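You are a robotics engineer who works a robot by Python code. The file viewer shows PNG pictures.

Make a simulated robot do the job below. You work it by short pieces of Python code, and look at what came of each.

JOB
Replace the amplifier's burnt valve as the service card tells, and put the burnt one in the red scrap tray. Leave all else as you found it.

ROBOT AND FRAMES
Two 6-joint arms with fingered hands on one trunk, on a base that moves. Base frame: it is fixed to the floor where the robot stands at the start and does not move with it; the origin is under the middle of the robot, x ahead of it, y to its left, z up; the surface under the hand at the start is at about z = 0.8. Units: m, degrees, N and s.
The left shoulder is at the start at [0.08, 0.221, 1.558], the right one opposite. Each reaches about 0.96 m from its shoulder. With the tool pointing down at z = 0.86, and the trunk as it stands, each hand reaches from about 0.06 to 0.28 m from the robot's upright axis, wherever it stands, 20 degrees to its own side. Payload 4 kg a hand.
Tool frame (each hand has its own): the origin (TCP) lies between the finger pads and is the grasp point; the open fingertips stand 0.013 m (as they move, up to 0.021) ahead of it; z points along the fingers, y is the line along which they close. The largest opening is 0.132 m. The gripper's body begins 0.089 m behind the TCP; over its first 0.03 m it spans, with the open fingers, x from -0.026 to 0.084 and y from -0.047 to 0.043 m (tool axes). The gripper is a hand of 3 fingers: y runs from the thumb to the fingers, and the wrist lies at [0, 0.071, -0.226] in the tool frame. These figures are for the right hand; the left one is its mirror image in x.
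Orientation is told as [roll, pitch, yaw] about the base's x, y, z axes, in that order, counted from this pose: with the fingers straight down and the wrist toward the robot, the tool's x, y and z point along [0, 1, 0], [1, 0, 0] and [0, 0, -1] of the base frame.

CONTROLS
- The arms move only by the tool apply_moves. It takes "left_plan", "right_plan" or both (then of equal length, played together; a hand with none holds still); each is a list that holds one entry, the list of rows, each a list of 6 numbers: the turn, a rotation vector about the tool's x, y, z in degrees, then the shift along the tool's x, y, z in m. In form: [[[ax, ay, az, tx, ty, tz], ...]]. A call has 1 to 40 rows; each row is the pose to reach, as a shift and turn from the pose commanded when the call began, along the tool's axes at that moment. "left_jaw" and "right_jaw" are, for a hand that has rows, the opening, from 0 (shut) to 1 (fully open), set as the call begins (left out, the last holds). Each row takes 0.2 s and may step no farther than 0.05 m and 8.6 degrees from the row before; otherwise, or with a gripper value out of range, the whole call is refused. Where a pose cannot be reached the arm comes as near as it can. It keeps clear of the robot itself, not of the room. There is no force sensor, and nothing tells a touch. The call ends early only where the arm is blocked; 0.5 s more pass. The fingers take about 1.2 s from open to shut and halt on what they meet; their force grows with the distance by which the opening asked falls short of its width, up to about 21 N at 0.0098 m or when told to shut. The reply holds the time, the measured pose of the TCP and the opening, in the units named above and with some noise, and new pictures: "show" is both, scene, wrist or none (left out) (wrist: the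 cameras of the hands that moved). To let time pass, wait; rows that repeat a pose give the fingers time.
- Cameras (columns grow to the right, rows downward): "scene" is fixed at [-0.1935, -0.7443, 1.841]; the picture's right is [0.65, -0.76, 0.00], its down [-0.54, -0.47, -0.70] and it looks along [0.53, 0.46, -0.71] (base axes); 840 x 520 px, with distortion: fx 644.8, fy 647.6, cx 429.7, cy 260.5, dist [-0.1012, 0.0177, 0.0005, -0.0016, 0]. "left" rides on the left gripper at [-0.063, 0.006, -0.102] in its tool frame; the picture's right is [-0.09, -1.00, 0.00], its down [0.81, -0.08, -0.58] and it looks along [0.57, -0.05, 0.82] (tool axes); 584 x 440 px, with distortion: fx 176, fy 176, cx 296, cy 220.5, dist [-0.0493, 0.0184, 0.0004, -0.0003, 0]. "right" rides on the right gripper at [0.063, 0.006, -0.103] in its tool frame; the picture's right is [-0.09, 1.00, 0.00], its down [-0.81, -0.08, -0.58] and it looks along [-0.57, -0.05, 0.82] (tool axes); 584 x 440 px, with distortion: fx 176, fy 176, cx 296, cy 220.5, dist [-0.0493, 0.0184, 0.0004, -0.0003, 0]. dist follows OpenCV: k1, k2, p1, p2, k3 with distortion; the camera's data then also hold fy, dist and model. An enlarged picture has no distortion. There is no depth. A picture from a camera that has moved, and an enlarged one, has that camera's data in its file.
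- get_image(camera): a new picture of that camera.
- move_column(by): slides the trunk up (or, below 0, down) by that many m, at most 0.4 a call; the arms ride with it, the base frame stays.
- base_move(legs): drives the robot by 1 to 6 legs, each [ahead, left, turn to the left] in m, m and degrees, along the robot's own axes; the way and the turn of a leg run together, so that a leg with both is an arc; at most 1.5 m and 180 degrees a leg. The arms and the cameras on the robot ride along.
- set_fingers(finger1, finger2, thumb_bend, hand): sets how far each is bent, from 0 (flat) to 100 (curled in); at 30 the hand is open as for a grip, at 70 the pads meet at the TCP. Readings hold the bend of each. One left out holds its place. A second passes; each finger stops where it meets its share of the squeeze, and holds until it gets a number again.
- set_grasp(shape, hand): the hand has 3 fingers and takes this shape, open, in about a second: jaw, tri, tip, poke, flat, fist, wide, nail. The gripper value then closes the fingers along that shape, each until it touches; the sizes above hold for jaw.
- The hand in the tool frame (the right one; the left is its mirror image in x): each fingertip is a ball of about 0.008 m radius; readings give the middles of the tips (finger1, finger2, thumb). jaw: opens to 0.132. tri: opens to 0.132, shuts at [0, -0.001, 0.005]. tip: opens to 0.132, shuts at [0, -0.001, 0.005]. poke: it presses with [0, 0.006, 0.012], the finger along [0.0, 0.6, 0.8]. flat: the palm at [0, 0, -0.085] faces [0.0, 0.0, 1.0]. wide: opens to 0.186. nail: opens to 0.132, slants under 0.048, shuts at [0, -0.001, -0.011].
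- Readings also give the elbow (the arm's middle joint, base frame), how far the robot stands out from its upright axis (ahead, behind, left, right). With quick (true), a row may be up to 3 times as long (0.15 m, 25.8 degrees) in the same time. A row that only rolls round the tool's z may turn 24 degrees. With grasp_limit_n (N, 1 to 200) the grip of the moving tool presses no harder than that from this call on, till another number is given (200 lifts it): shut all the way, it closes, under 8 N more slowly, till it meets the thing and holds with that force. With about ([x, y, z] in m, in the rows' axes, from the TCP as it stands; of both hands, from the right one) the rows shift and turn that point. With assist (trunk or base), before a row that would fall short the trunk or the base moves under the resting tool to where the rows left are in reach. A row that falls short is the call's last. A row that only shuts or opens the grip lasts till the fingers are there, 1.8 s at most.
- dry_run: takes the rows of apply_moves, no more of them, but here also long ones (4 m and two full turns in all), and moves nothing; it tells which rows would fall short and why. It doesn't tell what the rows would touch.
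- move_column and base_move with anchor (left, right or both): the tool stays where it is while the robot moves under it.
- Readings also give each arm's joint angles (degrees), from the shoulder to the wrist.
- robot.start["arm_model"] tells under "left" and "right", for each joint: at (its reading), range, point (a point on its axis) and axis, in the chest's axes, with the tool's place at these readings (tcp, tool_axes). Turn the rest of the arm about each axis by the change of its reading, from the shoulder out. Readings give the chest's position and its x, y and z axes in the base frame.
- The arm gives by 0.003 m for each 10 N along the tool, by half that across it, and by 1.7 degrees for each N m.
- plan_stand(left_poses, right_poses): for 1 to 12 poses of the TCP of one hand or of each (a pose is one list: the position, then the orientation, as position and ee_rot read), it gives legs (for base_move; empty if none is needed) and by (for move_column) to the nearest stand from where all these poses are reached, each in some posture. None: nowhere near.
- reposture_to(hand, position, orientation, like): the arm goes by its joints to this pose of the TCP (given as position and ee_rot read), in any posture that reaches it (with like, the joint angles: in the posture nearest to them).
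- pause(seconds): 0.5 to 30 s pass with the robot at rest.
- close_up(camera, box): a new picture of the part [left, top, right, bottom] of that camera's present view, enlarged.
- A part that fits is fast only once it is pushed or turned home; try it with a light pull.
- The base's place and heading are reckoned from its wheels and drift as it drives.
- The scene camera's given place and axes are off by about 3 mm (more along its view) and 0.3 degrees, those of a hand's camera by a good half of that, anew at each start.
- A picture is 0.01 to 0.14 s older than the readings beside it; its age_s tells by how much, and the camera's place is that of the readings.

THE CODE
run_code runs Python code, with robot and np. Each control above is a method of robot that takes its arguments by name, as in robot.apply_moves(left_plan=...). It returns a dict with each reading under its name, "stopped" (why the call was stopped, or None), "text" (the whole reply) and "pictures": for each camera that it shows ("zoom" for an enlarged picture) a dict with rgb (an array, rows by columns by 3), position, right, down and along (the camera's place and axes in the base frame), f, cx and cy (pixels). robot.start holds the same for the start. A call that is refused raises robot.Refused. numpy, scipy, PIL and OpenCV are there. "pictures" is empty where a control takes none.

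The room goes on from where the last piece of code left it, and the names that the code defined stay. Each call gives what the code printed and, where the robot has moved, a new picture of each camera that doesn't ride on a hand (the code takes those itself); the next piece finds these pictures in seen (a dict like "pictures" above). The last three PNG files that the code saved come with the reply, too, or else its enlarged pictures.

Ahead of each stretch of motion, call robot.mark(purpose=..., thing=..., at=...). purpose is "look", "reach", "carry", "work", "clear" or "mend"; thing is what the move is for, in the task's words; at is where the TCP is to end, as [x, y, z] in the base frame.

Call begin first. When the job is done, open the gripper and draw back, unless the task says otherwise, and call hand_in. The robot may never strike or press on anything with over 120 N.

Request:
begin()

```text
The code runs in /workdir/runs/start0.
time: 0.0
left_position: [0.5997, 0.2189, 0.9421]
left_ee_rot: [0.0, 0.0, -0.1]
left_finger_gap: 0.1321
left_shape: jaw
left_bend: [30.0, 30.0, 30.0]
left_fingertips: [[-0.0117, 0.0735, 0.0054], [0.0125, 0.0743, 0.0047], [0.0007, -0.0747, 0.0044]]
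left_joint angles: [0.0, 38.6, 0.0, 37.7, 0.0, -115.9, -0.1]
left_elbow: [0.3424, 0.2201, 1.2888]
right_position: [0.5995, -0.2206, 0.9425]
right_ee_rot: [-0.1, 0.1, 0.0]
right_finger_gap: 0.1321
right_shape: jaw
right_bend: [30.0, 30.0, 30.0]
right_fingertips: [[0.0128, 0.0748, 0.0053], [-0.0114, 0.0741, 0.0045], [0.0001, -0.0748, 0.0043]]
right_joint angles: [0.0, 38.8, 0.0, 37.3, 0.0, -115.9, 0.0]
right_elbow: [0.3447, -0.2192, 1.2898]
trunk travel left (down, up): [-0.811, 0.029]
robot x, y, heading: [-0.0019, -0.0001, -0.3]
stands out: [0.726, 0.29, 0.292, 0.293]
chest position: [0.0056, -0.001, 1.5586]
chest axes: [[1.0, 0.0, -0.0036], [0.0, 1.0, 0.0], [0.0036, 0.0, 1.0]]
at 0 s; pictures: scene
```

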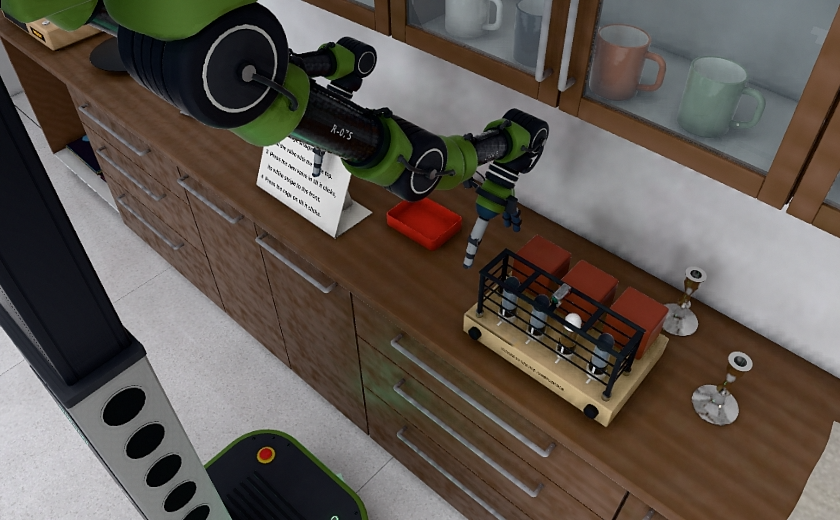

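```python
from PIL import Image
import json
def save(p,name):
    Image.fromarray(p['rgb']).save(name)
print(robot.start.keys())
print(robot.start['arm_model'])
r=robot.get_image(camera='left'); save(r['pictures']['left'],'l.png'); print({k:v for k,v in r['pictures']['left'].items() if k!='rgb'})
r=robot.get_image(camera='right'); save(r['pictures']['right'],'r.png'); print({k:v for k,v in r['pictures']['right'].items() if k!='rgb'})
r=robot.close_up(camera='scene',box=[450,220,690,440]); save(r['pictures']['zoom'],'z.png');print({k:v for k,v in r['pictures']['zoom'].items() if k!='rgb'})
```

```text
dict_keys(['stopped', 'text', 'time', 'left_position', 'left_ee_rot', 'left_finger_gap', 'left_shape', 'left_bend', 'left_fingertips', 'left_joint angles', 'left_elbow', 'right_position', 'right_ee_rot', 'right_finger_gap', 'right_shape', 'right_bend', 'right_fingertips', 'right_joint angles', 'right_elbow', 'trunk travel left (down, up)', 'robot x, y, heading', 'stands out', 'chest position', 'chest axes', 'pictures', 'arm_model'])
{'left': {'at': [0.01, 38.56, 0.0, 37.67, 0.01, -115.94, -0.1], 'range': [[-107.0, 107.0], [-66.0, 124.0], [0.0, 0.0], [2.0, 147.0], [-164.0, 164.0], [-115.0, 115.0], [-172.0, 172.0]], 'point': [[0.0741, 0.2209, 0.104], [0.0744, 0.2209, 0.0004], [0.1449, 0.2209, -0.0873], [0.3388, 0.2209, -0.2682], [0.4363, 0.2209, -0.3308], [0.6624, 0.221, -0.3853], [0.6179, 0.2209, -0.4393]], 'axis': [[-0.0036, 0.0, 1.0], [0.0002, -1.0, 0.0], [0.0, 0.0, 0.0], [0.0002, -1.0, 0.0], [-0.9721, -0.0002, 0.2345], [0.0002, -1.0, 0.0001], [0.6361, 0.0002, 0.7716]], 'slides': [False, False, False, False, False, False, False], 'tcp': [0.5937, 0.2208, -0.6115], 'tool_axes': [[0.0012, 1.0, -0.0013], [1.0, -0.0012, 0.0087], [0.0087, -0.0013, -1.0]]}, 'right': {'at': [0.0,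 38.75, 0.0, 37.32, 0.0, -115.94, 0.0], 'range': [[-107.0, 107.0], [-66.0, 124.0], [0.0, 0.0], [2.0, 147.0], [-164.0, 164.0], [-115.0, 115.0], [-172.0, 172.0]], 'point': [[0.0741, -0.2208, 0.104], [0.0744, -0.2208, 0.0004], [0.1452, -0.2208, -0.0871], [0.3397, -0.2208, -0.2673], [0.437, -0.2208, -0.3301], [0.663, -0.2208, -0.3853], [0.6183, -0.2208, -0.4392]], 'axis': [[0.0036, 0.0, -1.0], [0.0, -1.0, 0.0], [0.0, 0.0, 0.0], [0.0, -1.0, 0.0], [0.9715, 0.0, -0.2372], [0.0, -1.0, 0.0001], [-0.6382, -0.0001, -0.7698]], 'slides': [False, False, False, False, False, False, False], 'tcp': [0.5936, -0.2208, -0.6113], 'tool_axes': [[0.0, 1.0, -0.0001], [1.0, 0.0, 0.0059], [0.0059, -0.0001, -1.0]]}}
{'position': array([0.606 , 0.1586, 1.0447]), 'right': array([-0.9958, -0.0917, -0.0017]), 'down': array([-0.0761,  0.8155,  0.5737]), 'along': array([-0.0513,  0.5714, -0.8191]), 'f': 176.0, 'cx': 296.0, 'cy': 220.5, 'fy': 176.0, 'dist': array([-0.0493,  0.0184,  0.0004, -0.0003,  0.    ]), 'model': 'radial', 'age_s': 0.041}
{'position': array([ 0.6061, -0.1579,  1.0449]), 'right': array([ 0.9957, -0.0925, -0.0016]), 'down': array([-0.0746, -0.8138,  0.5764]), 'along': array([-0.0546, -0.5737, -0.8173]), 'f': 176.0, 'cx': 296.0, 'cy': 220.5, 'fy': 176.0, 'dist': array([-0.0493,  0.0184,  0.0004, -0.0003,  0.    ]), 'model': 'radial', 'age_s': 0.033}
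{'position': array([-0.1935, -0.7443,  1.841 ]), 'right': array([ 0.6546, -0.7559,  0.    ]), 'down': array([-0.538 , -0.4659, -0.7024]), 'along': array([ 0.531 ,  0.4598, -0.7118]), 'f': 1492.2, 'cx': 86.9, 'cy': 95.0, 'age_s': 0.071}
at 0 s; pictures: l.png, r.png, z.png
```

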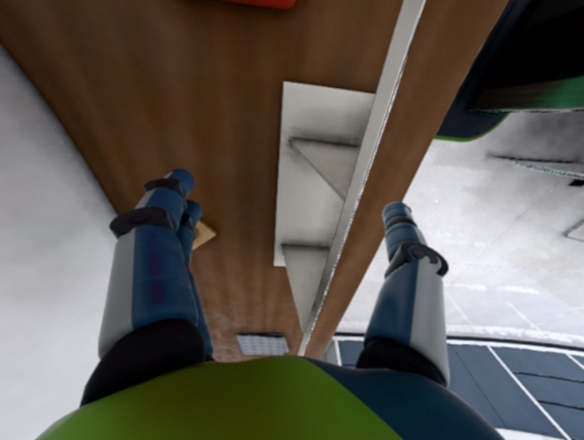

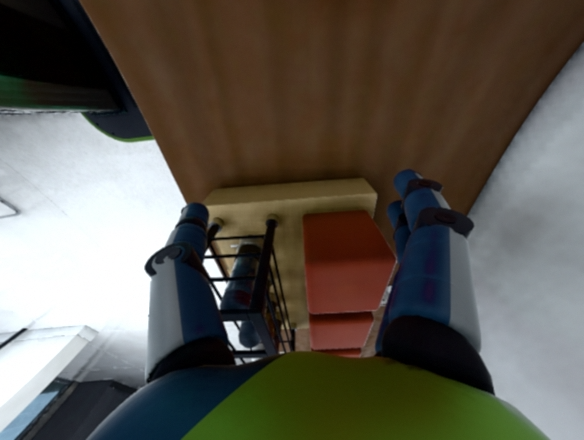

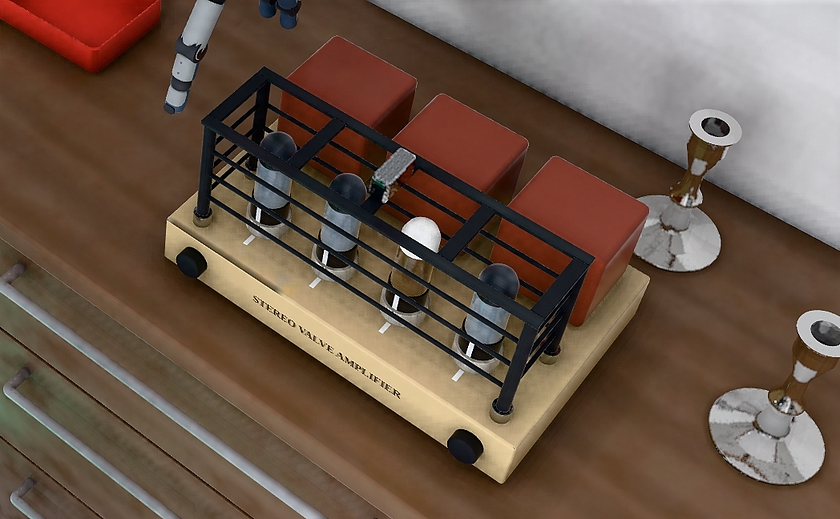

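```python
r=robot.close_up(camera='scene',box=[240,120,400,250]); save(r['pictures']['zoom'],'z1.png')
r=robot.close_up(camera='scene',box=[520,265,630,385]); save(r['pictures']['zoom'],'z2.png')
r=robot.close_up(camera='scene',box=[0,0,200,130]); save(r['pictures']['zoom'],'z3.png')
```

```text
at 0 s; pictures: z1.png, z2.png, z3.png
```

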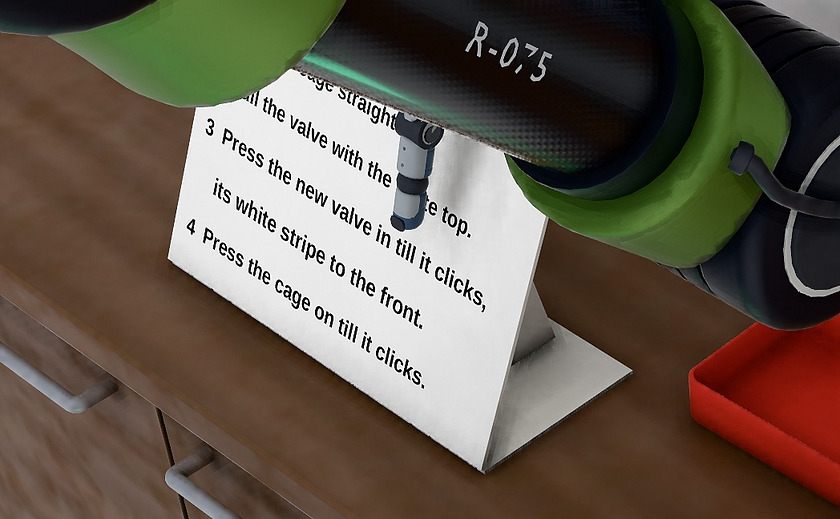

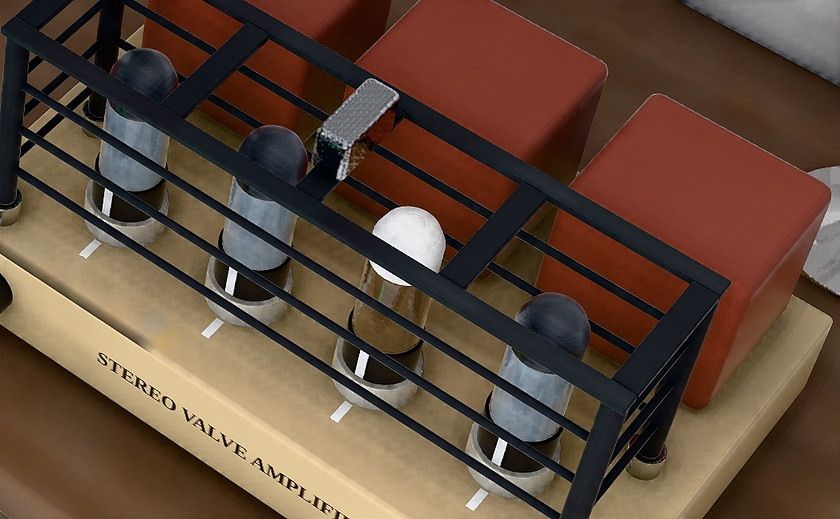

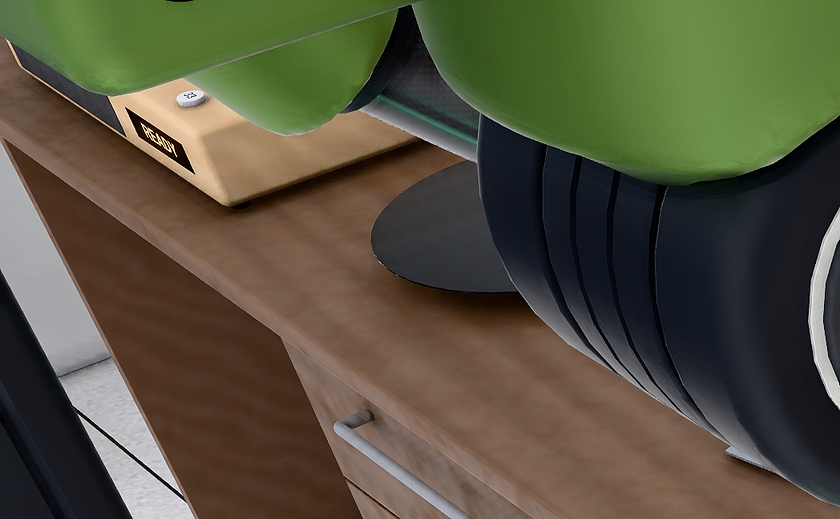

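```python
r=robot.close_up(camera='left',box=[140,160,340,380]); save(r['pictures']['zoom'],'z1.png')
r=robot.close_up(camera='right',box=[170,160,420,380]); save(r['pictures']['zoom'],'z2.png')
r=robot.close_up(camera='scene',box=[280,20,560,280]); save(r['pictures']['zoom'],'z3.png')
```

```text
at 0 s; pictures: z1.png, z2.png, z3.png
```

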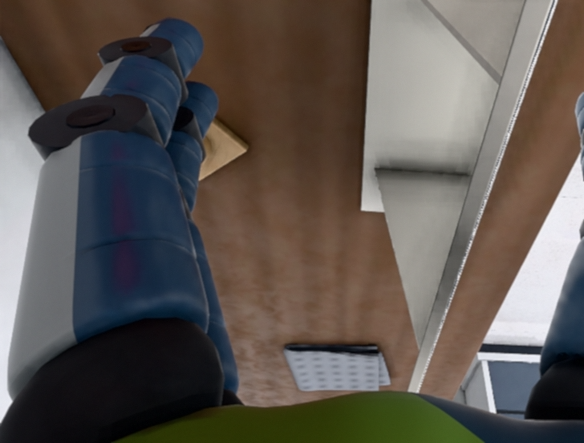

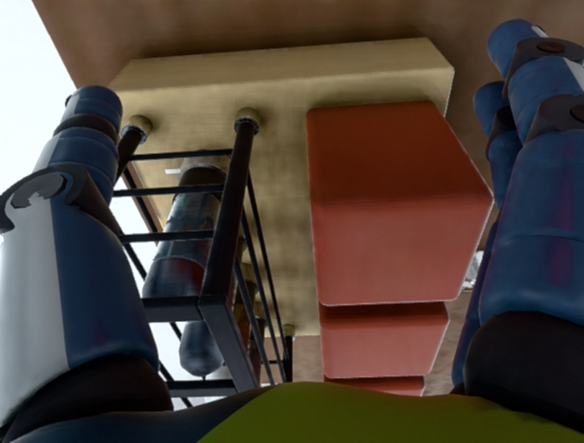

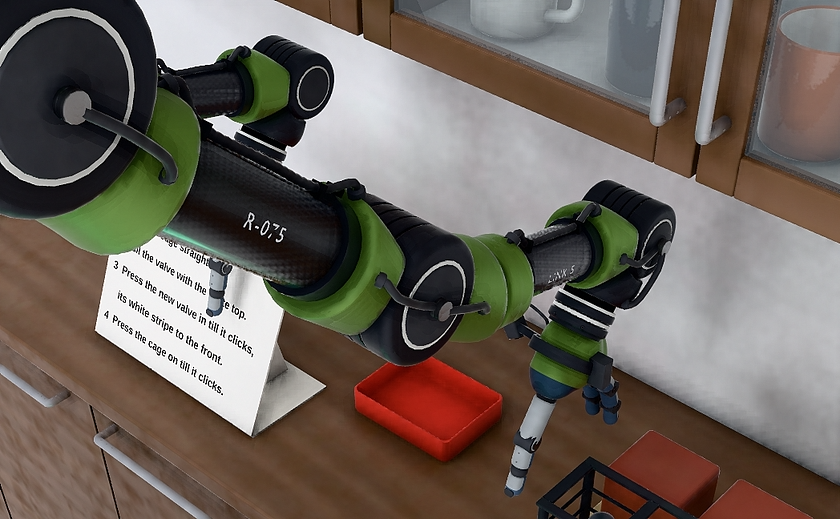

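```python
import cv2
from scipy.spatial.transform import Rotation as Rot
np.set_printoptions(precision=4,suppress=True)
def ray(p,u,v):
    f=p['f']; fy=p.get('fy',f)
    if 'dist' in p and p['dist'] is not None:
        K=np.array([[f,0,p['cx']],[0,fy,p['cy']],[0,0,1.]])
        x,y=cv2.undistortPointsIter(np.array([[[u,v]]],float),K,np.array(p['dist'],float),None,None,(3,100,1e-10))[0,0]
    else:
        x,y=(u-p['cx'])/f,(v-p['cy'])/fy
    d=x*np.array(p['right'])+y*np.array(p['down'])+np.array(p['along'])
    return np.array(p['position']),d/np.linalg.norm(d)
def onz(p,u,v,z):
    o,d=ray(p,u,v); return o+d*(z-o[2])/d[2]
def proj(p,X):
    X=np.atleast_2d(X)-np.array(p['position'])
    c=np.stack([X@p['right'],X@p['down'],X@p['along']],1)
    x=c[:,0]/c[:,2];y=c[:,1]/c[:,2]
    if 'dist' in p and p['dist'] is not None:
        k1,k2,p1,p2,k3=p['dist'];r2=x*x+y*y;g=1+k1*r2+k2*r2*r2+k3*r2**3
        x,y=x*g+2*p1*x*y+p2*(r2+2*x*x),y*g+p1*(r2+2*y*y)+2*p2*x*y
    return np.stack([p['f']*x+p['cx'],p.get('fy',p['f'])*y+p['cy']],1)
def tri(*obs):
    A=np.zeros((3,3));b=np.zeros(3);R=[]
    for p,u,v in obs:
        o,d=ray(p,u,v);M=np.eye(3)-np.outer(d,d);A+=M;b+=M@o;R.append((o,M))
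    X=np.linalg.solve(A,b)
    return X,[float(np.linalg.norm(M@(X-o))) for o,M in R]
S0=robot.get_image(camera='scene')['pictures']['scene']
L0=robot.get_image(camera='left')['pictures']['left']
R0=robot.get_image(camera='right')['pictures']['right']
ZA=robot.close_up(camera='scene',box=[450,220,690,440])['pictures']['zoom']
ZR=robot.close_up(camera='right',box=[170,160,420,380])['pictures']['zoom']
print('block corner',onz(L0,216,233,0.8),onz(L0,216,233,0.82))
print('card',onz(L0,283,82,0.8),onz(L0,274,265,0.8),onz(S0,372,212,0.8), tri((L0,283,82),(S0,372,212)))
print('card front', onz(S0,335,238,0.8), onz(S0,257,184,0.8))
print('tray',[onz(S0,u,v,0.825) for u,v in [(387,211),(421,197),(462,217),(432,238)]])
print('transformer top corners', tri((ZA,284,79),(ZR,320,305)), tri((ZA,337,36),(ZR,460,298)))
print('cage top corner',tri((ZA,265,68),(ZR,212,305)))
print('cage foot',tri((ZA,203,217),(ZR,137,127)))
print('chassis corner',tri((ZA,166,221),(ZR,132,60)))
```

```text
block corner [0.732  0.3701 0.8   ] [0.7217 0.3528 0.82  ]
card [0.6223 0.1433 0.8   ] [0.6257 0.4456 0.8   ] [0.6163 0.144  0.8   ] (array([0.6204, 0.1447, 0.7975]), [0.002585741704192839, 0.0025857417041927335])
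card front [0.4932 0.1451 0.8   ] [0.5    0.4477 0.8   ]
tray [array([0.6229, 0.098 , 0.825 ]), array([0.7152, 0.0708, 0.825 ]), array([ 0.7238, -0.0514,  0.825 ]), array([ 0.6224, -0.0448,  0.825 ])]
transformer top corners (array([ 0.5939, -0.2925,  0.969 ]), [0.012369201147545401, 0.012369201147545207]) (array([ 0.6545, -0.2963,  0.9719]), [0.004944569227758368, 0.004944569227758442])
cage top corner (array([ 0.5657, -0.2799,  0.9825]), [0.000641993474186901, 0.0006419934741870222])
cage foot (array([ 0.4908, -0.282 ,  0.862 ]), [0.000553056560165193, 0.0005530565601650935])
chassis corner (array([ 0.4876, -0.2469,  0.8319]), [0.00044879508253975193, 0.0004487950825396641])
at 0 s; pictures: 014_zoom.png, 015_zoom.png
```

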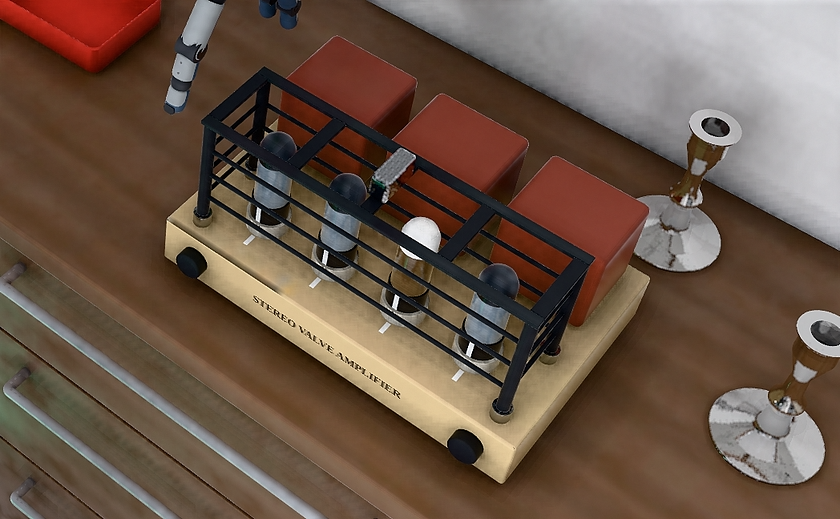

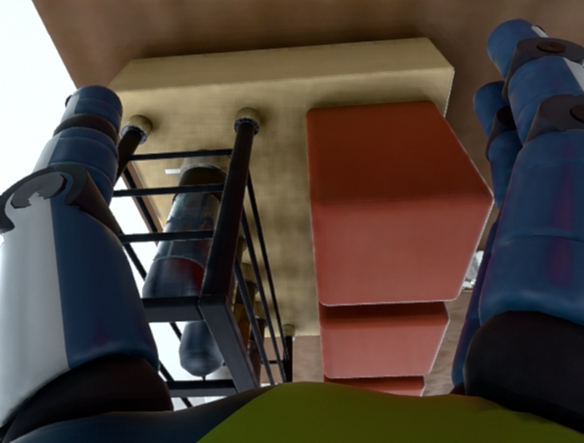

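```python
def zoom(cam,box,name=None):
    p=robot.close_up(camera=cam,box=box)['pictures']['zoom']
    if name: save(p,name)
    return p
Z1=zoom('scene',[455,240,595,340],'z1.png')
Z2=zoom('scene',[545,325,685,430],'z2.png')
Z3=zoom('scene',[535,272,605,322],'z3.png')
for z in (Z1,Z2,Z3): print(z['f'],z['cx'],z['cy'],z['rgb'].shape)
```

```text
3333.0 -76.8 106.4 (519, 840, 3)
3092.2 -485.7 -309.4 (519, 840, 3)
6654.4 -1038.7 -118.5 (519, 840, 3)
at 0 s; pictures: z1.png, z2.png, z3.png
```

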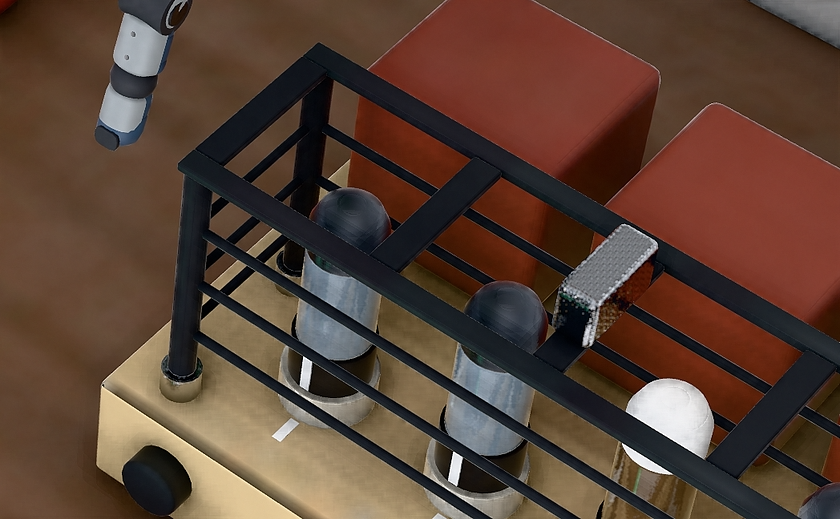

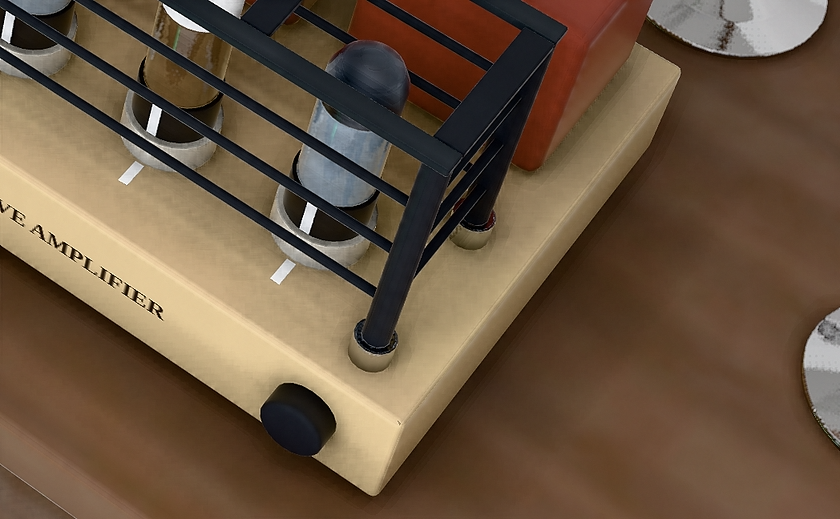

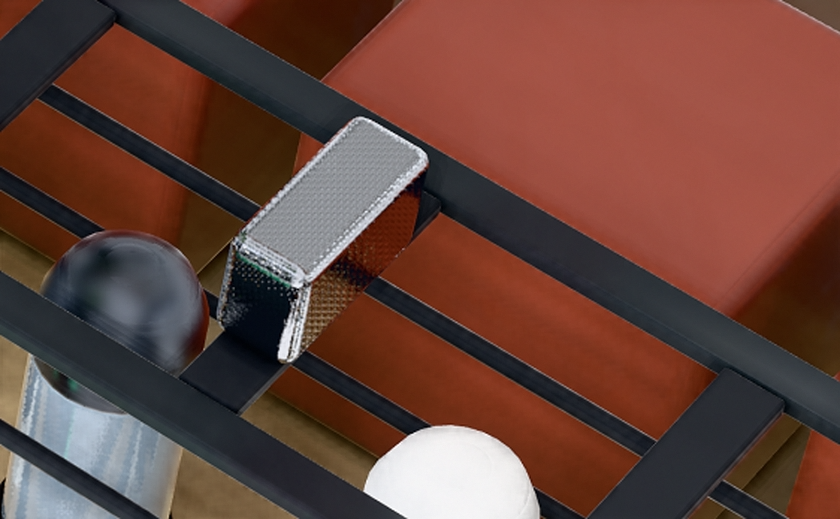

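```python
def vert(p,uv0,z0,uv1):
    B=onz(p,*uv0,z0); o,d=ray(p,*uv1)
    t=((B-o)[:2]@d[:2])/(d[:2]@d[:2]); T=o+t*d
    return B,T
print('chassis FR corner',vert(Z2,(373,496),0.8,(400,423)))
print('chassis FL corner',vert(Z1,(97,465),0.8,(102,385)))
ZR2=zoom('right',[195,165,315,255],'z1.png')
ZR3=zoom('right',[195,260,315,350],'z2.png')
for z in (0.975,0.98,0.985):
    c=[onz(Z1,178,165,z),onz(Z1,319,43,z),onz(Z2,566,27,z),onz(Z2,449,166,z)]
    print(z,np.array(c),np.mean(c,0))
for z in (0.845,0.85,0.855):
    print(z,'marks',onz(Z1,286,430,z),onz(Z2,131,173,z),onz(Z2,283,271,z),'feet',onz(Z1,181,387,z),onz(Z2,372,353,z),onz(Z2,472,232,z),onz(Z1,292,279,z))
    print('  corners',onz(Z1,102,385,z),onz(Z2,400,423,z),onz(Z2,680,68,z))
```

```text
chassis FR corner (array([ 0.4728, -0.5948,  0.8   ]), array([ 0.4727, -0.5945,  0.8512]))
chassis FL corner (array([ 0.4771, -0.2548,  0.8   ]), array([ 0.4772, -0.2549,  0.8494]))
0.975 [[ 0.49   -0.2733  0.975 ]
 [ 0.574  -0.2745  0.975 ]
 [ 0.5702 -0.5773  0.975 ]
 [ 0.4891 -0.5756  0.975 ]] [ 0.5308 -0.4252  0.975 ]
0.98 [[ 0.4861 -0.2761  0.98  ]
 [ 0.5695 -0.2772  0.98  ]
 [ 0.5658 -0.5782  0.98  ]
 [ 0.4851 -0.5766  0.98  ]] [ 0.5266 -0.427   0.98  ]
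0.985 [[ 0.4822 -0.2788  0.985 ]
 [ 0.5651 -0.2799  0.985 ]
 [ 0.5614 -0.5792  0.985 ]
 [ 0.4812 -0.5776  0.985 ]] [ 0.5225 -0.4289  0.985 ]
0.845 marks [ 0.5088 -0.32    0.845 ] [ 0.5069 -0.4577  0.845 ] [ 0.5063 -0.5266  0.845 ] feet [ 0.4994 -0.2765  0.845 ] [ 0.4965 -0.5707  0.845 ] [ 0.5696 -0.5724  0.845 ] [ 0.5727 -0.2757  0.845 ]
  corners [ 0.4802 -0.2527  0.845 ] [ 0.4769 -0.5935  0.845 ] [ 0.6958 -0.597   0.845 ]
0.85 marks [ 0.5053 -0.3221  0.85  ] [ 0.5034 -0.4591  0.85  ] [ 0.5028 -0.5276  0.85  ] feet [ 0.4959 -0.2788  0.85  ] [ 0.493  -0.5715  0.85  ] [ 0.5657 -0.5732  0.85  ] [ 0.5689 -0.278   0.85  ]
  corners [ 0.4768 -0.2552  0.85  ] [ 0.4735 -0.5943  0.85  ] [ 0.6914 -0.5977  0.85  ]
0.855 marks [ 0.5018 -0.3243  0.855 ] [ 0.4999 -0.4606  0.855 ] [ 0.4993 -0.5287  0.855 ] feet [ 0.4925 -0.2812  0.855 ] [ 0.4895 -0.5724  0.855 ] [ 0.5619 -0.5741  0.855 ] [ 0.565  -0.2804  0.855 ]
  corners [ 0.4734 -0.2576  0.855 ] [ 0.4701 -0.595   0.855 ] [ 0.6869 -0.5984  0.855 ]
at 0 s; pictures: z1.png, z2.png
```

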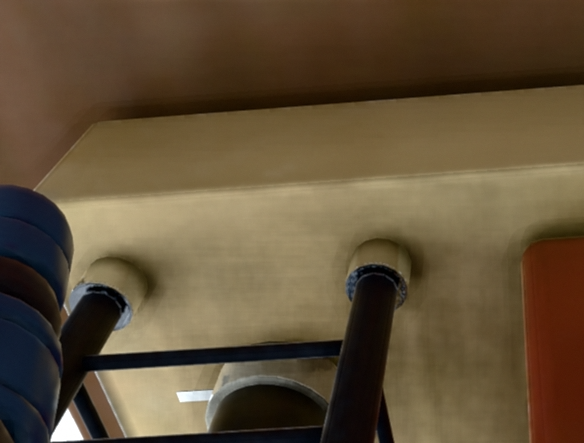

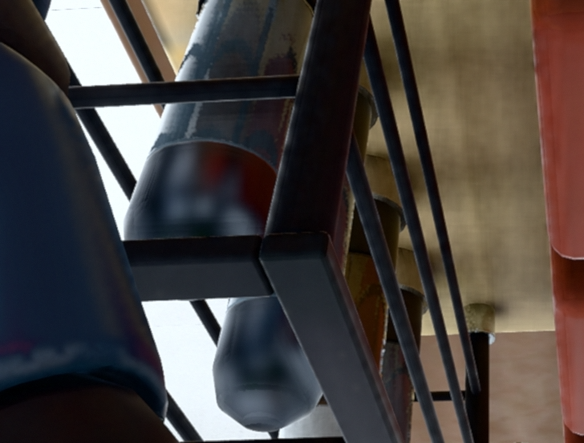

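```python
ZC=zoom('scene',[520,0,840,260],'z1.png')
print('wall edge',onz(S0,640,268,0.8),onz(S0,830,388,0.8),onz(L0,50,108,0.8),onz(R0,520,130,0.8))
print('front edge',onz(S0,352,290,0.8),onz(S0,625,490,0.8),onz(R0,150,130,0.8))
for z in (1.2,1.25,1.3,1.35,1.4):
    print(z,onz(S0,390,36,z),onz(S0,560,107,z),onz(S0,785,210,z))
print('candles',onz(S0,680,320,0.8),onz(S0,716,405,0.8))
for z in (0.995,1.0,1.005):
    c=[onz(Z3,357,115,z),onz(Z3,432,155,z),onz(Z3,305,285,z),onz(Z3,232,240,z)]
    print(z,np.array(c),np.mean(c,0))
print(vert(Z3,(288,364),0.977,(305,285)))
import inspect
print([m for m in dir(robot) if not m.startswith('_')])
```

```text
wall edge [ 0.8777 -0.4483  0.8   ] [ 0.8352 -0.9002  0.8   ] [0.8954 0.1942 0.8   ] [ 0.8865 -0.2154  0.8   ]
front edge [ 0.4048 -0.0029  0.8   ] [ 0.3872 -0.6836  0.8   ] [ 0.4169 -0.1715  0.8   ]
1.2 [0.7426 0.1796 1.2   ] [ 0.7427 -0.2526  1.2   ] [ 0.7343 -0.6796  1.2   ]
1.25 [0.6696 0.1076 1.25  ] [ 0.6697 -0.2909  1.25  ] [ 0.662  -0.6847  1.25  ]
1.3 [0.5966 0.0355 1.3   ] [ 0.5967 -0.3293  1.3   ] [ 0.5896 -0.6897  1.3   ]
1.35 [ 0.5236 -0.0366  1.35  ] [ 0.5236 -0.3676  1.35  ] [ 0.5172 -0.6948  1.35  ]
1.4 [ 0.4505 -0.1086  1.4   ] [ 0.4506 -0.406   1.4   ] [ 0.4448 -0.6998  1.4   ]
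candles [ 0.7967 -0.587   0.8   ] [ 0.6494 -0.7347  0.8   ]
0.995 [[ 0.5525 -0.417   0.995 ]
 [ 0.553  -0.4318  0.995 ]
 [ 0.5136 -0.4315  0.995 ]
 [ 0.5141 -0.4166  0.995 ]] [ 0.5333 -0.4242  0.995 ]
1.0 [[ 0.5481 -0.4189  1.    ]
 [ 0.5486 -0.4337  1.    ]
 [ 0.5095 -0.4334  1.    ]
 [ 0.5099 -0.4186  1.    ]] [ 0.529  -0.4261  1.    ]
1.005 [[ 0.5437 -0.4209  1.005 ]
 [ 0.5442 -0.4355  1.005 ]
 [ 0.5053 -0.4352  1.005 ]
 [ 0.5057 -0.4205  1.005 ]] [ 0.5247 -0.428   1.005 ]
(array([ 0.5117, -0.4324,  0.977 ]), array([ 0.5116, -0.4324,  0.9974]))
['Refused', 'start']
at 0 s; pictures: z1.png
```

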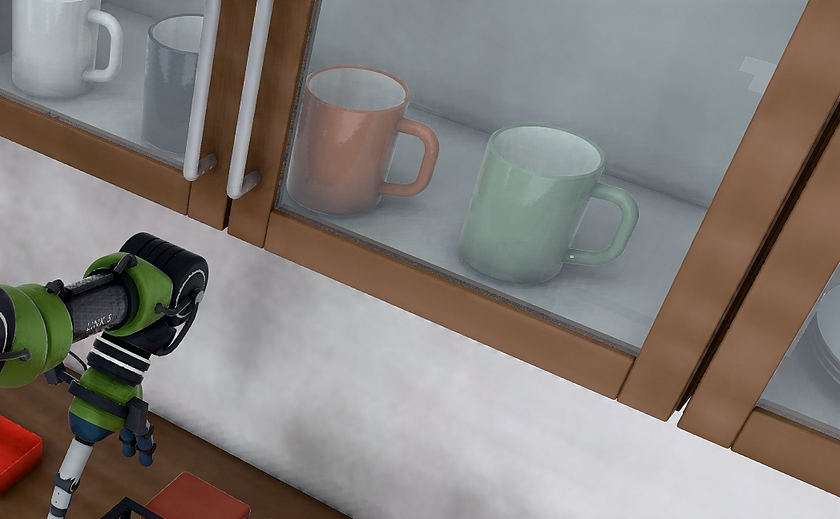

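```python
def onx(p,u,v,x):
    o,d=ray(p,u,v); return o+d*(x-o[0])/d[0]
for x in (0.86,0.875,0.89):
    print(x,onx(ZC,420,108,x),onx(ZC,700,204,x))
for z in (1.24,1.26,1.28,1.3,1.32):
    print(z,'door bottom',onz(ZC,226,231,z),onz(ZC,670,421,z), 'handle', onx(ZC,252,178,onz(ZC,226,231,z)[0]))
print('wall',onz(ZC,160,420,0.8),onz(ZC,350,517,0.8))
B0=np.array([[0,1,0],[1,0,0],[0,0,-1.]]).T
def Rof(rpy): return Rot.from_euler('xyz',rpy,degrees=True).as_matrix()@B0
def rpyof(R): return Rot.from_matrix(R@B0.T).as_euler('xyz',degrees=True)
for h,yaw in (('right',90),('right',-90),('left',90),('left',-90),('right',0)):
    poses=[[0.53,-0.426,0.99,0,0,yaw],[0.53,-0.426,1.13,0,0,yaw]]
    try:
        r=robot.plan_stand(**{h+'_poses':poses}); print(h,yaw,r['text'])
    except Exception as e: print(h,yaw,e)
```

```text
0.86 [ 0.86   -0.3613  1.3159] [ 0.86   -0.6107  1.3144]
0.875 [ 0.875  -0.3558  1.3084] [ 0.875  -0.6088  1.3069]
0.89 [ 0.89   -0.3504  1.301 ] [ 0.89   -0.6069  1.2994]
1.24 door bottom [ 0.6792 -0.282   1.24  ] [ 0.6752 -0.6803  1.24  ] handle [ 0.6792 -0.2985  1.2995]
1.26 door bottom [ 0.6502 -0.2974  1.26  ] [ 0.6463 -0.6825  1.26  ] handle [ 0.6502 -0.3134  1.3175]
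1.28 door bottom [ 0.6212 -0.3128  1.28  ] [ 0.6174 -0.6846  1.28  ] handle [ 0.6212 -0.3282  1.3355]
1.3 door bottom [ 0.5921 -0.3281  1.3   ] [ 0.5885 -0.6867  1.3   ] handle [ 0.5921 -0.343   1.3536]
1.32 door bottom [ 0.5631 -0.3435  1.32  ] [ 0.5596 -0.6888  1.32  ] handle [ 0.5631 -0.3579  1.3716]
wall [ 0.8755 -0.1274  0.8   ] [ 0.8782 -0.4041  0.8   ]
right 90 legs: []
by: 0.0
right -90 legs: [[0.0, -0.3, 0.0]]
by: 0.0
left 90 legs: [[0.075, -0.3, 0.0]]
by: 0.0
left -90 legs: [[0.0, -0.75, 0.0]]
by: 0.0
right 0 legs: None
by: None
at 0 s; pictures: scene
```

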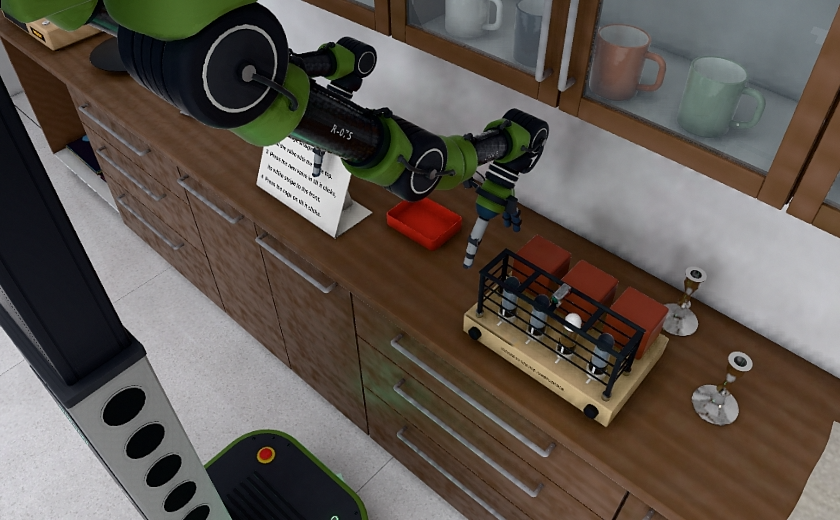

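```python
from scipy.optimize import least_squares
AM=robot.start['arm_model']
def ony(p,u,v,y):
    o,d=ray(p,u,v); return o+d*(y-o[1])/d[1]
print('card side',ony(S0,335,238,0.145),ony(S0,350,178,0.145))
a=ony(S0,335,238,0.145);b=ony(S0,350,178,0.145);n=np.cross(b-a,[0,1,0]);n/=np.linalg.norm(n)
for uv in [(424,0),(360,185),(303,355),(404,0),(352,185)]:
    o,d=ray(L0,*uv);print(uv,o+d*((a-o)@n)/(d@n))
IDX=[0,1,3,4,5,6]
def fk(h,q,chest,axes=np.eye(3)):
    m=AM[h];R=np.eye(3);t=np.zeros(3);pts=[]
    for i in IDX:
        p=np.array(m['point'][i]);ax=np.array(m['axis'][i]);ax=ax/np.linalg.norm(ax)
        pts.append(R@p+t)
        Ri=Rot.from_rotvec(ax*np.radians(q[i]-m['at'][i])).as_matrix()
        t=R@(p-Ri@p)+t;R=R@Ri
    T=R@np.array(m['tcp'])+t;RT=R@np.array(m['tool_axes']).T
    A=np.array(axes).T
    return A@T+chest,A@RT,np.array(pts)@A.T+chest
def ik(h,P,R,chest,q0,axes=np.eye(3)):
    rg=np.array(AM[h]['range'])[IDX]
    def full(x):
        q=np.zeros(7);q[IDX]=x;return q
    def f(x):
        T,RT,_=fk(h,full(x),chest,axes)
        return np.r_[(T-P),0.2*Rot.from_matrix(RT@R.T).as_rotvec()]
    s=least_squares(f,np.clip(np.array(q0,float)[IDX],rg[:,0]+.01,rg[:,1]-.01),bounds=(rg[:,0],rg[:,1]),x_scale=50)
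    return full(s.x),float(np.linalg.norm(s.fun))
CH=np.array(robot.start['chest position']);AX=np.array(robot.start['chest axes'])
print(fk('right',robot.start['right_joint angles'],CH,AX))
def tiltR(yaw,tilt):
    # yaw about vertical, then the fingers lean by tilt toward +x (wrist toward robot)
    return Rot.from_euler('y',-tilt,degrees=True).as_matrix()@Rof([0,0,yaw])
for yaw in (90,-90):
  for tilt in (0,15,30,45):
    for P in ([0.53,-0.426,0.99],[0.53,-0.426,1.12],[0.52,-0.07,0.94]):
        best=None
        for q0 in ([0,38,0,37,0,-100,0],[20,20,0,70,50,-70,60],[20,20,0,70,-50,-70,-60],[0,20,0,70,50,-70,-60],[0,20,0,70,-50,-70,60]):
            q,e=ik('right',np.array(P),tiltR(yaw,tilt),CH,q0,AX)
            if best is None or e<best[1]-1e-4: best=(q,e)
        q,e=best
        print(yaw,tilt,P,q.round(0),round(e,4),fk('right',q,CH,AX)[2][4])
```

```text
card side [0.4932 0.145  0.8001] [0.5589 0.145  0.9386]
(424, 0) [0.5542 0.1182 0.9287]
(360, 185) [0.5759 0.1865 0.9745]
(303, 355) [0.5859 0.3186 0.9955]
(404, 0) [0.5941 0.1477 1.0129]
(352, 185) [0.5931 0.1722 1.0107]
(array([ 0.5976, -0.2218,  0.9455]), array([[-0.    ,  1.    ,  0.0035],
       [ 1.    ,  0.    , -0.0001],
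       [-0.0001,  0.0035, -1.    ]]), array([[ 0.0801, -0.2218,  1.6623],
       [ 0.08  , -0.2218,  1.5587],
       [ 0.3446, -0.2218,  1.2903],
       [ 0.4417, -0.2218,  1.2272],
       [ 0.6675, -0.2218,  1.1713],
       [ 0.6227, -0.2218,  1.1175]]))
90 0 [0.53, -0.426, 0.99] [  17.   14.    0.   85.  -38.  -86. -108.] 0.0 [ 0.53   -0.3553  1.2156]
90 0 [0.53, -0.426, 1.12] [  17.   18.    0.  101.  -39. -102. -121.] 0.0 [ 0.53   -0.3553  1.3456]
90 0 [0.52, -0.07, 0.94] [ -27.   18.    0.   70.  -37. -105.  -68.] 0.0 [0.52   0.0007 1.1656]
90 15 [0.53, -0.426, 0.99] [  19.    5.    0.   95.  -34.  -75. -101.] 0.0 [ 0.4716 -0.3553  1.2079]
90 15 [0.53, -0.426, 1.12] [  19.   10.    0.  111.  -33.  -92. -113.] 0.0 [ 0.4716 -0.3553  1.3379]
90 15 [0.52, -0.07, 0.94] [-30.  10.   0.  81. -42. -99. -58.] 0.0 [0.4616 0.0007 1.1579]
90 30 [0.53, -0.426, 0.99] [ 22.  -3.   0. 100. -32. -59. -93.] 0.0 [ 0.4172 -0.3553  1.1854]
90 30 [0.53, -0.426, 1.12] [  22.    1.    0.  118.  -28.  -78. -105.] 0.0 [ 0.4172 -0.3553  1.3154]
90 30 [0.52, -0.07, 0.94] [-34.   3.   0.  85. -48. -91. -44.] 0.0 [0.4072 0.0007 1.1354]
90 45 [0.53, -0.426, 0.99] [ 25.  -9.   0. 100. -33. -41. -82.] 0.0 [ 0.3705 -0.3553  1.1495]
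90 45 [0.53, -0.426, 1.12] [ 25.  -7.   0. 120. -24. -61. -96.] 0.0 [ 0.3705 -0.3553  1.2795]
90 45 [0.52, -0.07, 0.94] [-38.  -2.   0.  84. -58. -84. -27.] 0.0 [0.3605 0.0007 1.0995]
-90 0 [0.53, -0.426, 0.99] [  31.   23.    0.   71.   37. -113.   67.] 0.0 [ 0.53   -0.4967  1.2156]
-90 0 [0.53, -0.426, 1.12] [  31.   20.    0.   94.   43. -115.   83.] 0.0533 [ 0.5022 -0.4755  1.3232]
-90 0 [0.52, -0.07, 0.94] [-10.  10.   0.  81.  39. -84.  99.] 0.0 [ 0.52   -0.1407  1.1656]
-90 15 [0.53, -0.426, 0.99] [  35.   15.    0.   81.   42. -107.   58.] 0.0 [ 0.4716 -0.4967  1.2079]
-90 15 [0.53, -0.426, 1.12] [  35.   16.    0.  101.   48. -115.   74.] 0.0231 [ 0.4587 -0.484   1.3262]
-90 15 [0.52, -0.07, 0.94] [-12.   1.   0.  90.  38. -72.  91.] 0.0 [ 0.4616 -0.1407  1.1579]
-90 30 [0.53, -0.426, 0.99] [  39.    8.    0.   87.   49. -100.   46.] 0.0 [ 0.4172 -0.4967  1.1854]
-90 30 [0.53, -0.426, 1.12] [  39.   11.    0.  105.   54. -113.   63.] 0.0 [ 0.4172 -0.4967  1.3154]
-90 30 [0.52, -0.07, 0.94] [-14.  -6.   0.  95.  39. -57.  80.] 0.0 [ 0.4072 -0.1407  1.1354]
-90 45 [0.53, -0.426, 0.99] [ 43.   3.   0.  87.  57. -93.  31.] 0.0 [ 0.3705 -0.4967  1.1495]
-90 45 [0.53, -0.426, 1.12] [  43.    5.    0.  107.   60. -104.   50.] 0.0 [ 0.3705 -0.4967  1.2795]
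-90 45 [0.52, -0.07, 0.94] [-16. -12.   0.  94.  47. -40.  64.] 0.0 [ 0.3605 -0.1407  1.0995]
at 0 s; pictures: none, as the robot has not moved
```

```python
from scipy.spatial.transform import Slerp, RotationSpline
from scipy.interpolate import PchipInterpolator
ST=dict(robot.start)
CMD={}
def sync(h,r=None):
    r=r or ST
    CMD[h]=(np.array(r[h+'_position'],float),Rof(r[h+'_ee_rot']))
CMD['right']=(np.array([0.5996,-0.2206,0.9423]),Rof([0,0,0]))
CMD['left']=(np.array([0.5996,0.2195,0.9422]),Rof([0,0,-0.05]))
def path(h,wps,step=0.035,ang=7.0,n=None,start=None,ease=True):
    P0,R0_=start or CMD[h]
    Ps=[P0]+[np.array(w[0],float) for w in wps];Rs=[R0_]+[w[1] for w in wps]
    d=[max(np.linalg.norm(Ps[i+1]-Ps[i])/step,np.degrees(Rot.from_matrix(Rs[i+1]@Rs[i].T).magnitude())/ang,1e-3) for i in range(len(wps))]
    t=np.r_[0,np.cumsum(d)]
    fp=PchipInterpolator(t,np.array(Ps));fr=Slerp(t,Rot.from_matrix(np.array(Rs)))
    N=n or max(1,int(np.ceil(t[-1]*(1.12 if ease else 1))))
    while True:
        s=np.arange(1,N+1)/N
        if ease and N>3: s=0.7*s+0.3*(0.5-0.5*np.cos(np.pi*s))
        tt=np.clip(s*t[-1],0,t[-1])
        out=[(fp(x),fr(x).as_matrix()) for x in tt]
        al=[(P0,R0_)]+out
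        ok=all(np.linalg.norm(al[i+1][0]-al[i][0])<0.049 and np.degrees(Rot.from_matrix(al[i+1][1]@al[i][1].T).magnitude())<8.4 for i in range(N))
        if ok or n: return out
        N+=1
def rows(h,poses):
    P0,R0_=CMD[h]
    return [[ [float(x) for x in np.r_[np.degrees(Rot.from_matrix(R0_.T@R).as_rotvec()),R0_.T@(P-P0)]] for P,R in poses]]
def boxdist(p,lo,hi): return float(np.linalg.norm(np.maximum(np.maximum(np.array(lo)-p,p-np.array(hi)),0)))
CAB=[([0.585,-2,1.285],[1,2,2.2]),([0.55,-0.39,1.33],[0.6,-0.28,1.7])]
def check(h,poses,q0=None,chest=None,axes=None,verbose=True):
    q=q0 if q0 is not None else ST[h+'_joint angles'];chest=np.array(ST['chest position']) if chest is None else chest
    axes=np.array(ST['chest axes']) if axes is None else axes
    mc=9
    for i,(P,R) in enumerate(poses):
        q,e=ik(h,P,R,chest,q,axes);_,_,pts=fk(h,q,chest,axes)
        c=min(min(boxdist(pts[2]+(pts[4]-pts[2])*s,*b)-r_ for b in CAB) for s,r_ in [(0,.075),(.25,.06),(.5,.05),(.75,.05),(1,.06)])
        mc=min(mc,c)
        if verbose: print(i,P.round(3),q[IDX].round(0),'err %.4f'%e,'wrist',pts[4].round(3),'cab %.3f'%c)
    return q,mc
def move(right=None,left=None,**kw):
    global ST
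    a={}
    if right is not None and left is not None:
        n=max(len(right),len(left));right=right+[right[-1]]*(n-len(right));left=left+[left[-1]]*(n-len(left))
    if right is not None: a['right_plan']=rows('right',right)
    if left is not None: a['left_plan']=rows('left',left)
    r=robot.apply_moves(**a,**kw);ST=r
    for h,p in (('right',right),('left',left)):
        if p is not None:
            CMD[h]=p[-1]
            print(h,'t',r['time'],'pos',r[h+'_position'],'err',(np.array(r[h+'_position'])-p[-1][0]).round(4),'roterr',np.degrees(Rot.from_matrix(Rof(r[h+'_ee_rot'])@p[-1][1].T).as_rotvec()).round(1),'gap',r[h+'_finger_gap'],'q',r[h+'_joint angles'])
    if r['stopped']: print('STOPPED',r['stopped'],r['text'])
    return r
def dry(right=None,left=None):
    a={}
    if right is not None: a['right_plan']=rows('right',right)
    if left is not None: a['left_plan']=rows('left',left)
    print(robot.dry_run(**a)['text'])
RC=tiltR(89.4,22)
pl=path('right',[([0.555,-0.215,1.0],tiltR(12,16)),([0.525,-0.27,1.045],tiltR(45,22)),([0.52,-0.425,1.04],RC)])
check('right',pl);dry(right=pl)
```

```text
0 [ 0.587 -0.218  0.958] [  -1.   37.   41.   -2. -115.   -2.] err 0.0208 wrist [ 0.661 -0.213  1.171] cab 0.036
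1 [ 0.575 -0.216  0.974] [  -1.   23.   66.   -4. -115.   -5.] err 0.0361 wrist [ 0.601 -0.208  1.185] cab 0.040
2 [ 0.562 -0.215  0.99 ] [  -2.   15.   81.   -6. -115.   -9.] err 0.0373 wrist [ 0.557 -0.205  1.204] cab 0.026
3 [ 0.553 -0.215  1.003] [  -2.   10.   90.   -9. -115.  -13.] err 0.0335 wrist [ 0.529 -0.202  1.219] cab 0.027
4 [ 0.545 -0.22   1.015] [  -3.    8.   95.  -14. -115.  -20.] err 0.0341 wrist [ 0.512 -0.2    1.23 ] cab 0.032
5 [ 0.537 -0.23   1.027] [  -3.    6.   99.  -19. -115.  -29.] err 0.0312 wrist [ 0.497 -0.203  1.243] cab 0.037
6 [ 0.531 -0.244  1.037] [  -2.    5.  102.  -24. -115.  -38.] err 0.0240 wrist [ 0.488 -0.209  1.255] cab 0.041
7 [ 0.527 -0.26   1.044] [  -1.    5.  105.  -28. -115.  -46.] err 0.0123 wrist [ 0.484 -0.216  1.266] cab 0.043
8 [ 0.524 -0.276  1.045] [   0.    5.  105.  -31. -114.  -54.] err 0.0000 wrist [ 0.484 -0.224  1.272] cab 0.042
9 [ 0.523 -0.294  1.045] [   2.    4.  106.  -34. -109.  -62.] err 0.0000 wrist [ 0.477 -0.237  1.269] cab 0.045
10 [ 0.522 -0.315  1.045] [   5.    3.  107.  -35. -104.  -70.] err 0.0000 wrist [ 0.469 -0.253  1.267] cab 0.046
11 [ 0.521 -0.337  1.044] [  7.   2. 108. -36. -98. -77.] err 0.0000 wrist [ 0.461 -0.272  1.263] cab 0.051
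12 [ 0.521 -0.36   1.044] [ 11.   1. 108. -36. -92. -84.] err 0.0000 wrist [ 0.454 -0.292  1.26 ] cab 0.059
13 [ 0.52  -0.383  1.043] [ 14.   1. 108. -35. -86. -90.] err 0.0000 wrist [ 0.447 -0.313  1.257] cab 0.066
14 [ 0.52  -0.405  1.041] [ 17.   1. 107. -33. -80. -97.] err 0.0000 wrist [ 0.441 -0.334  1.253] cab 0.073
15 [ 0.52  -0.425  1.04 ] [  20.    1.  107.  -31.  -75. -102.] err 0.0000 wrist [ 0.436 -0.354  1.249] cab 0.079
right hand would fall short: row 1, 2, 3, 4, 5, 6, 7, 8, 9, 10, 11, 12, 13, 14, 15, 16 (row 1: joint 5 at its end (1 is at the shoulder); short by 0.02 m and 5.0 degrees; another posture of the arm reaches the last pose; with assist the robot looks for a place from which the rows are in reach)
right fingertips at the last pose, as now bent (base frame): [[0.51, -0.351, 1.033], [0.533, -0.351, 1.042], [0.52, -0.5, 1.038]]
at 0 s; pictures: scene
```

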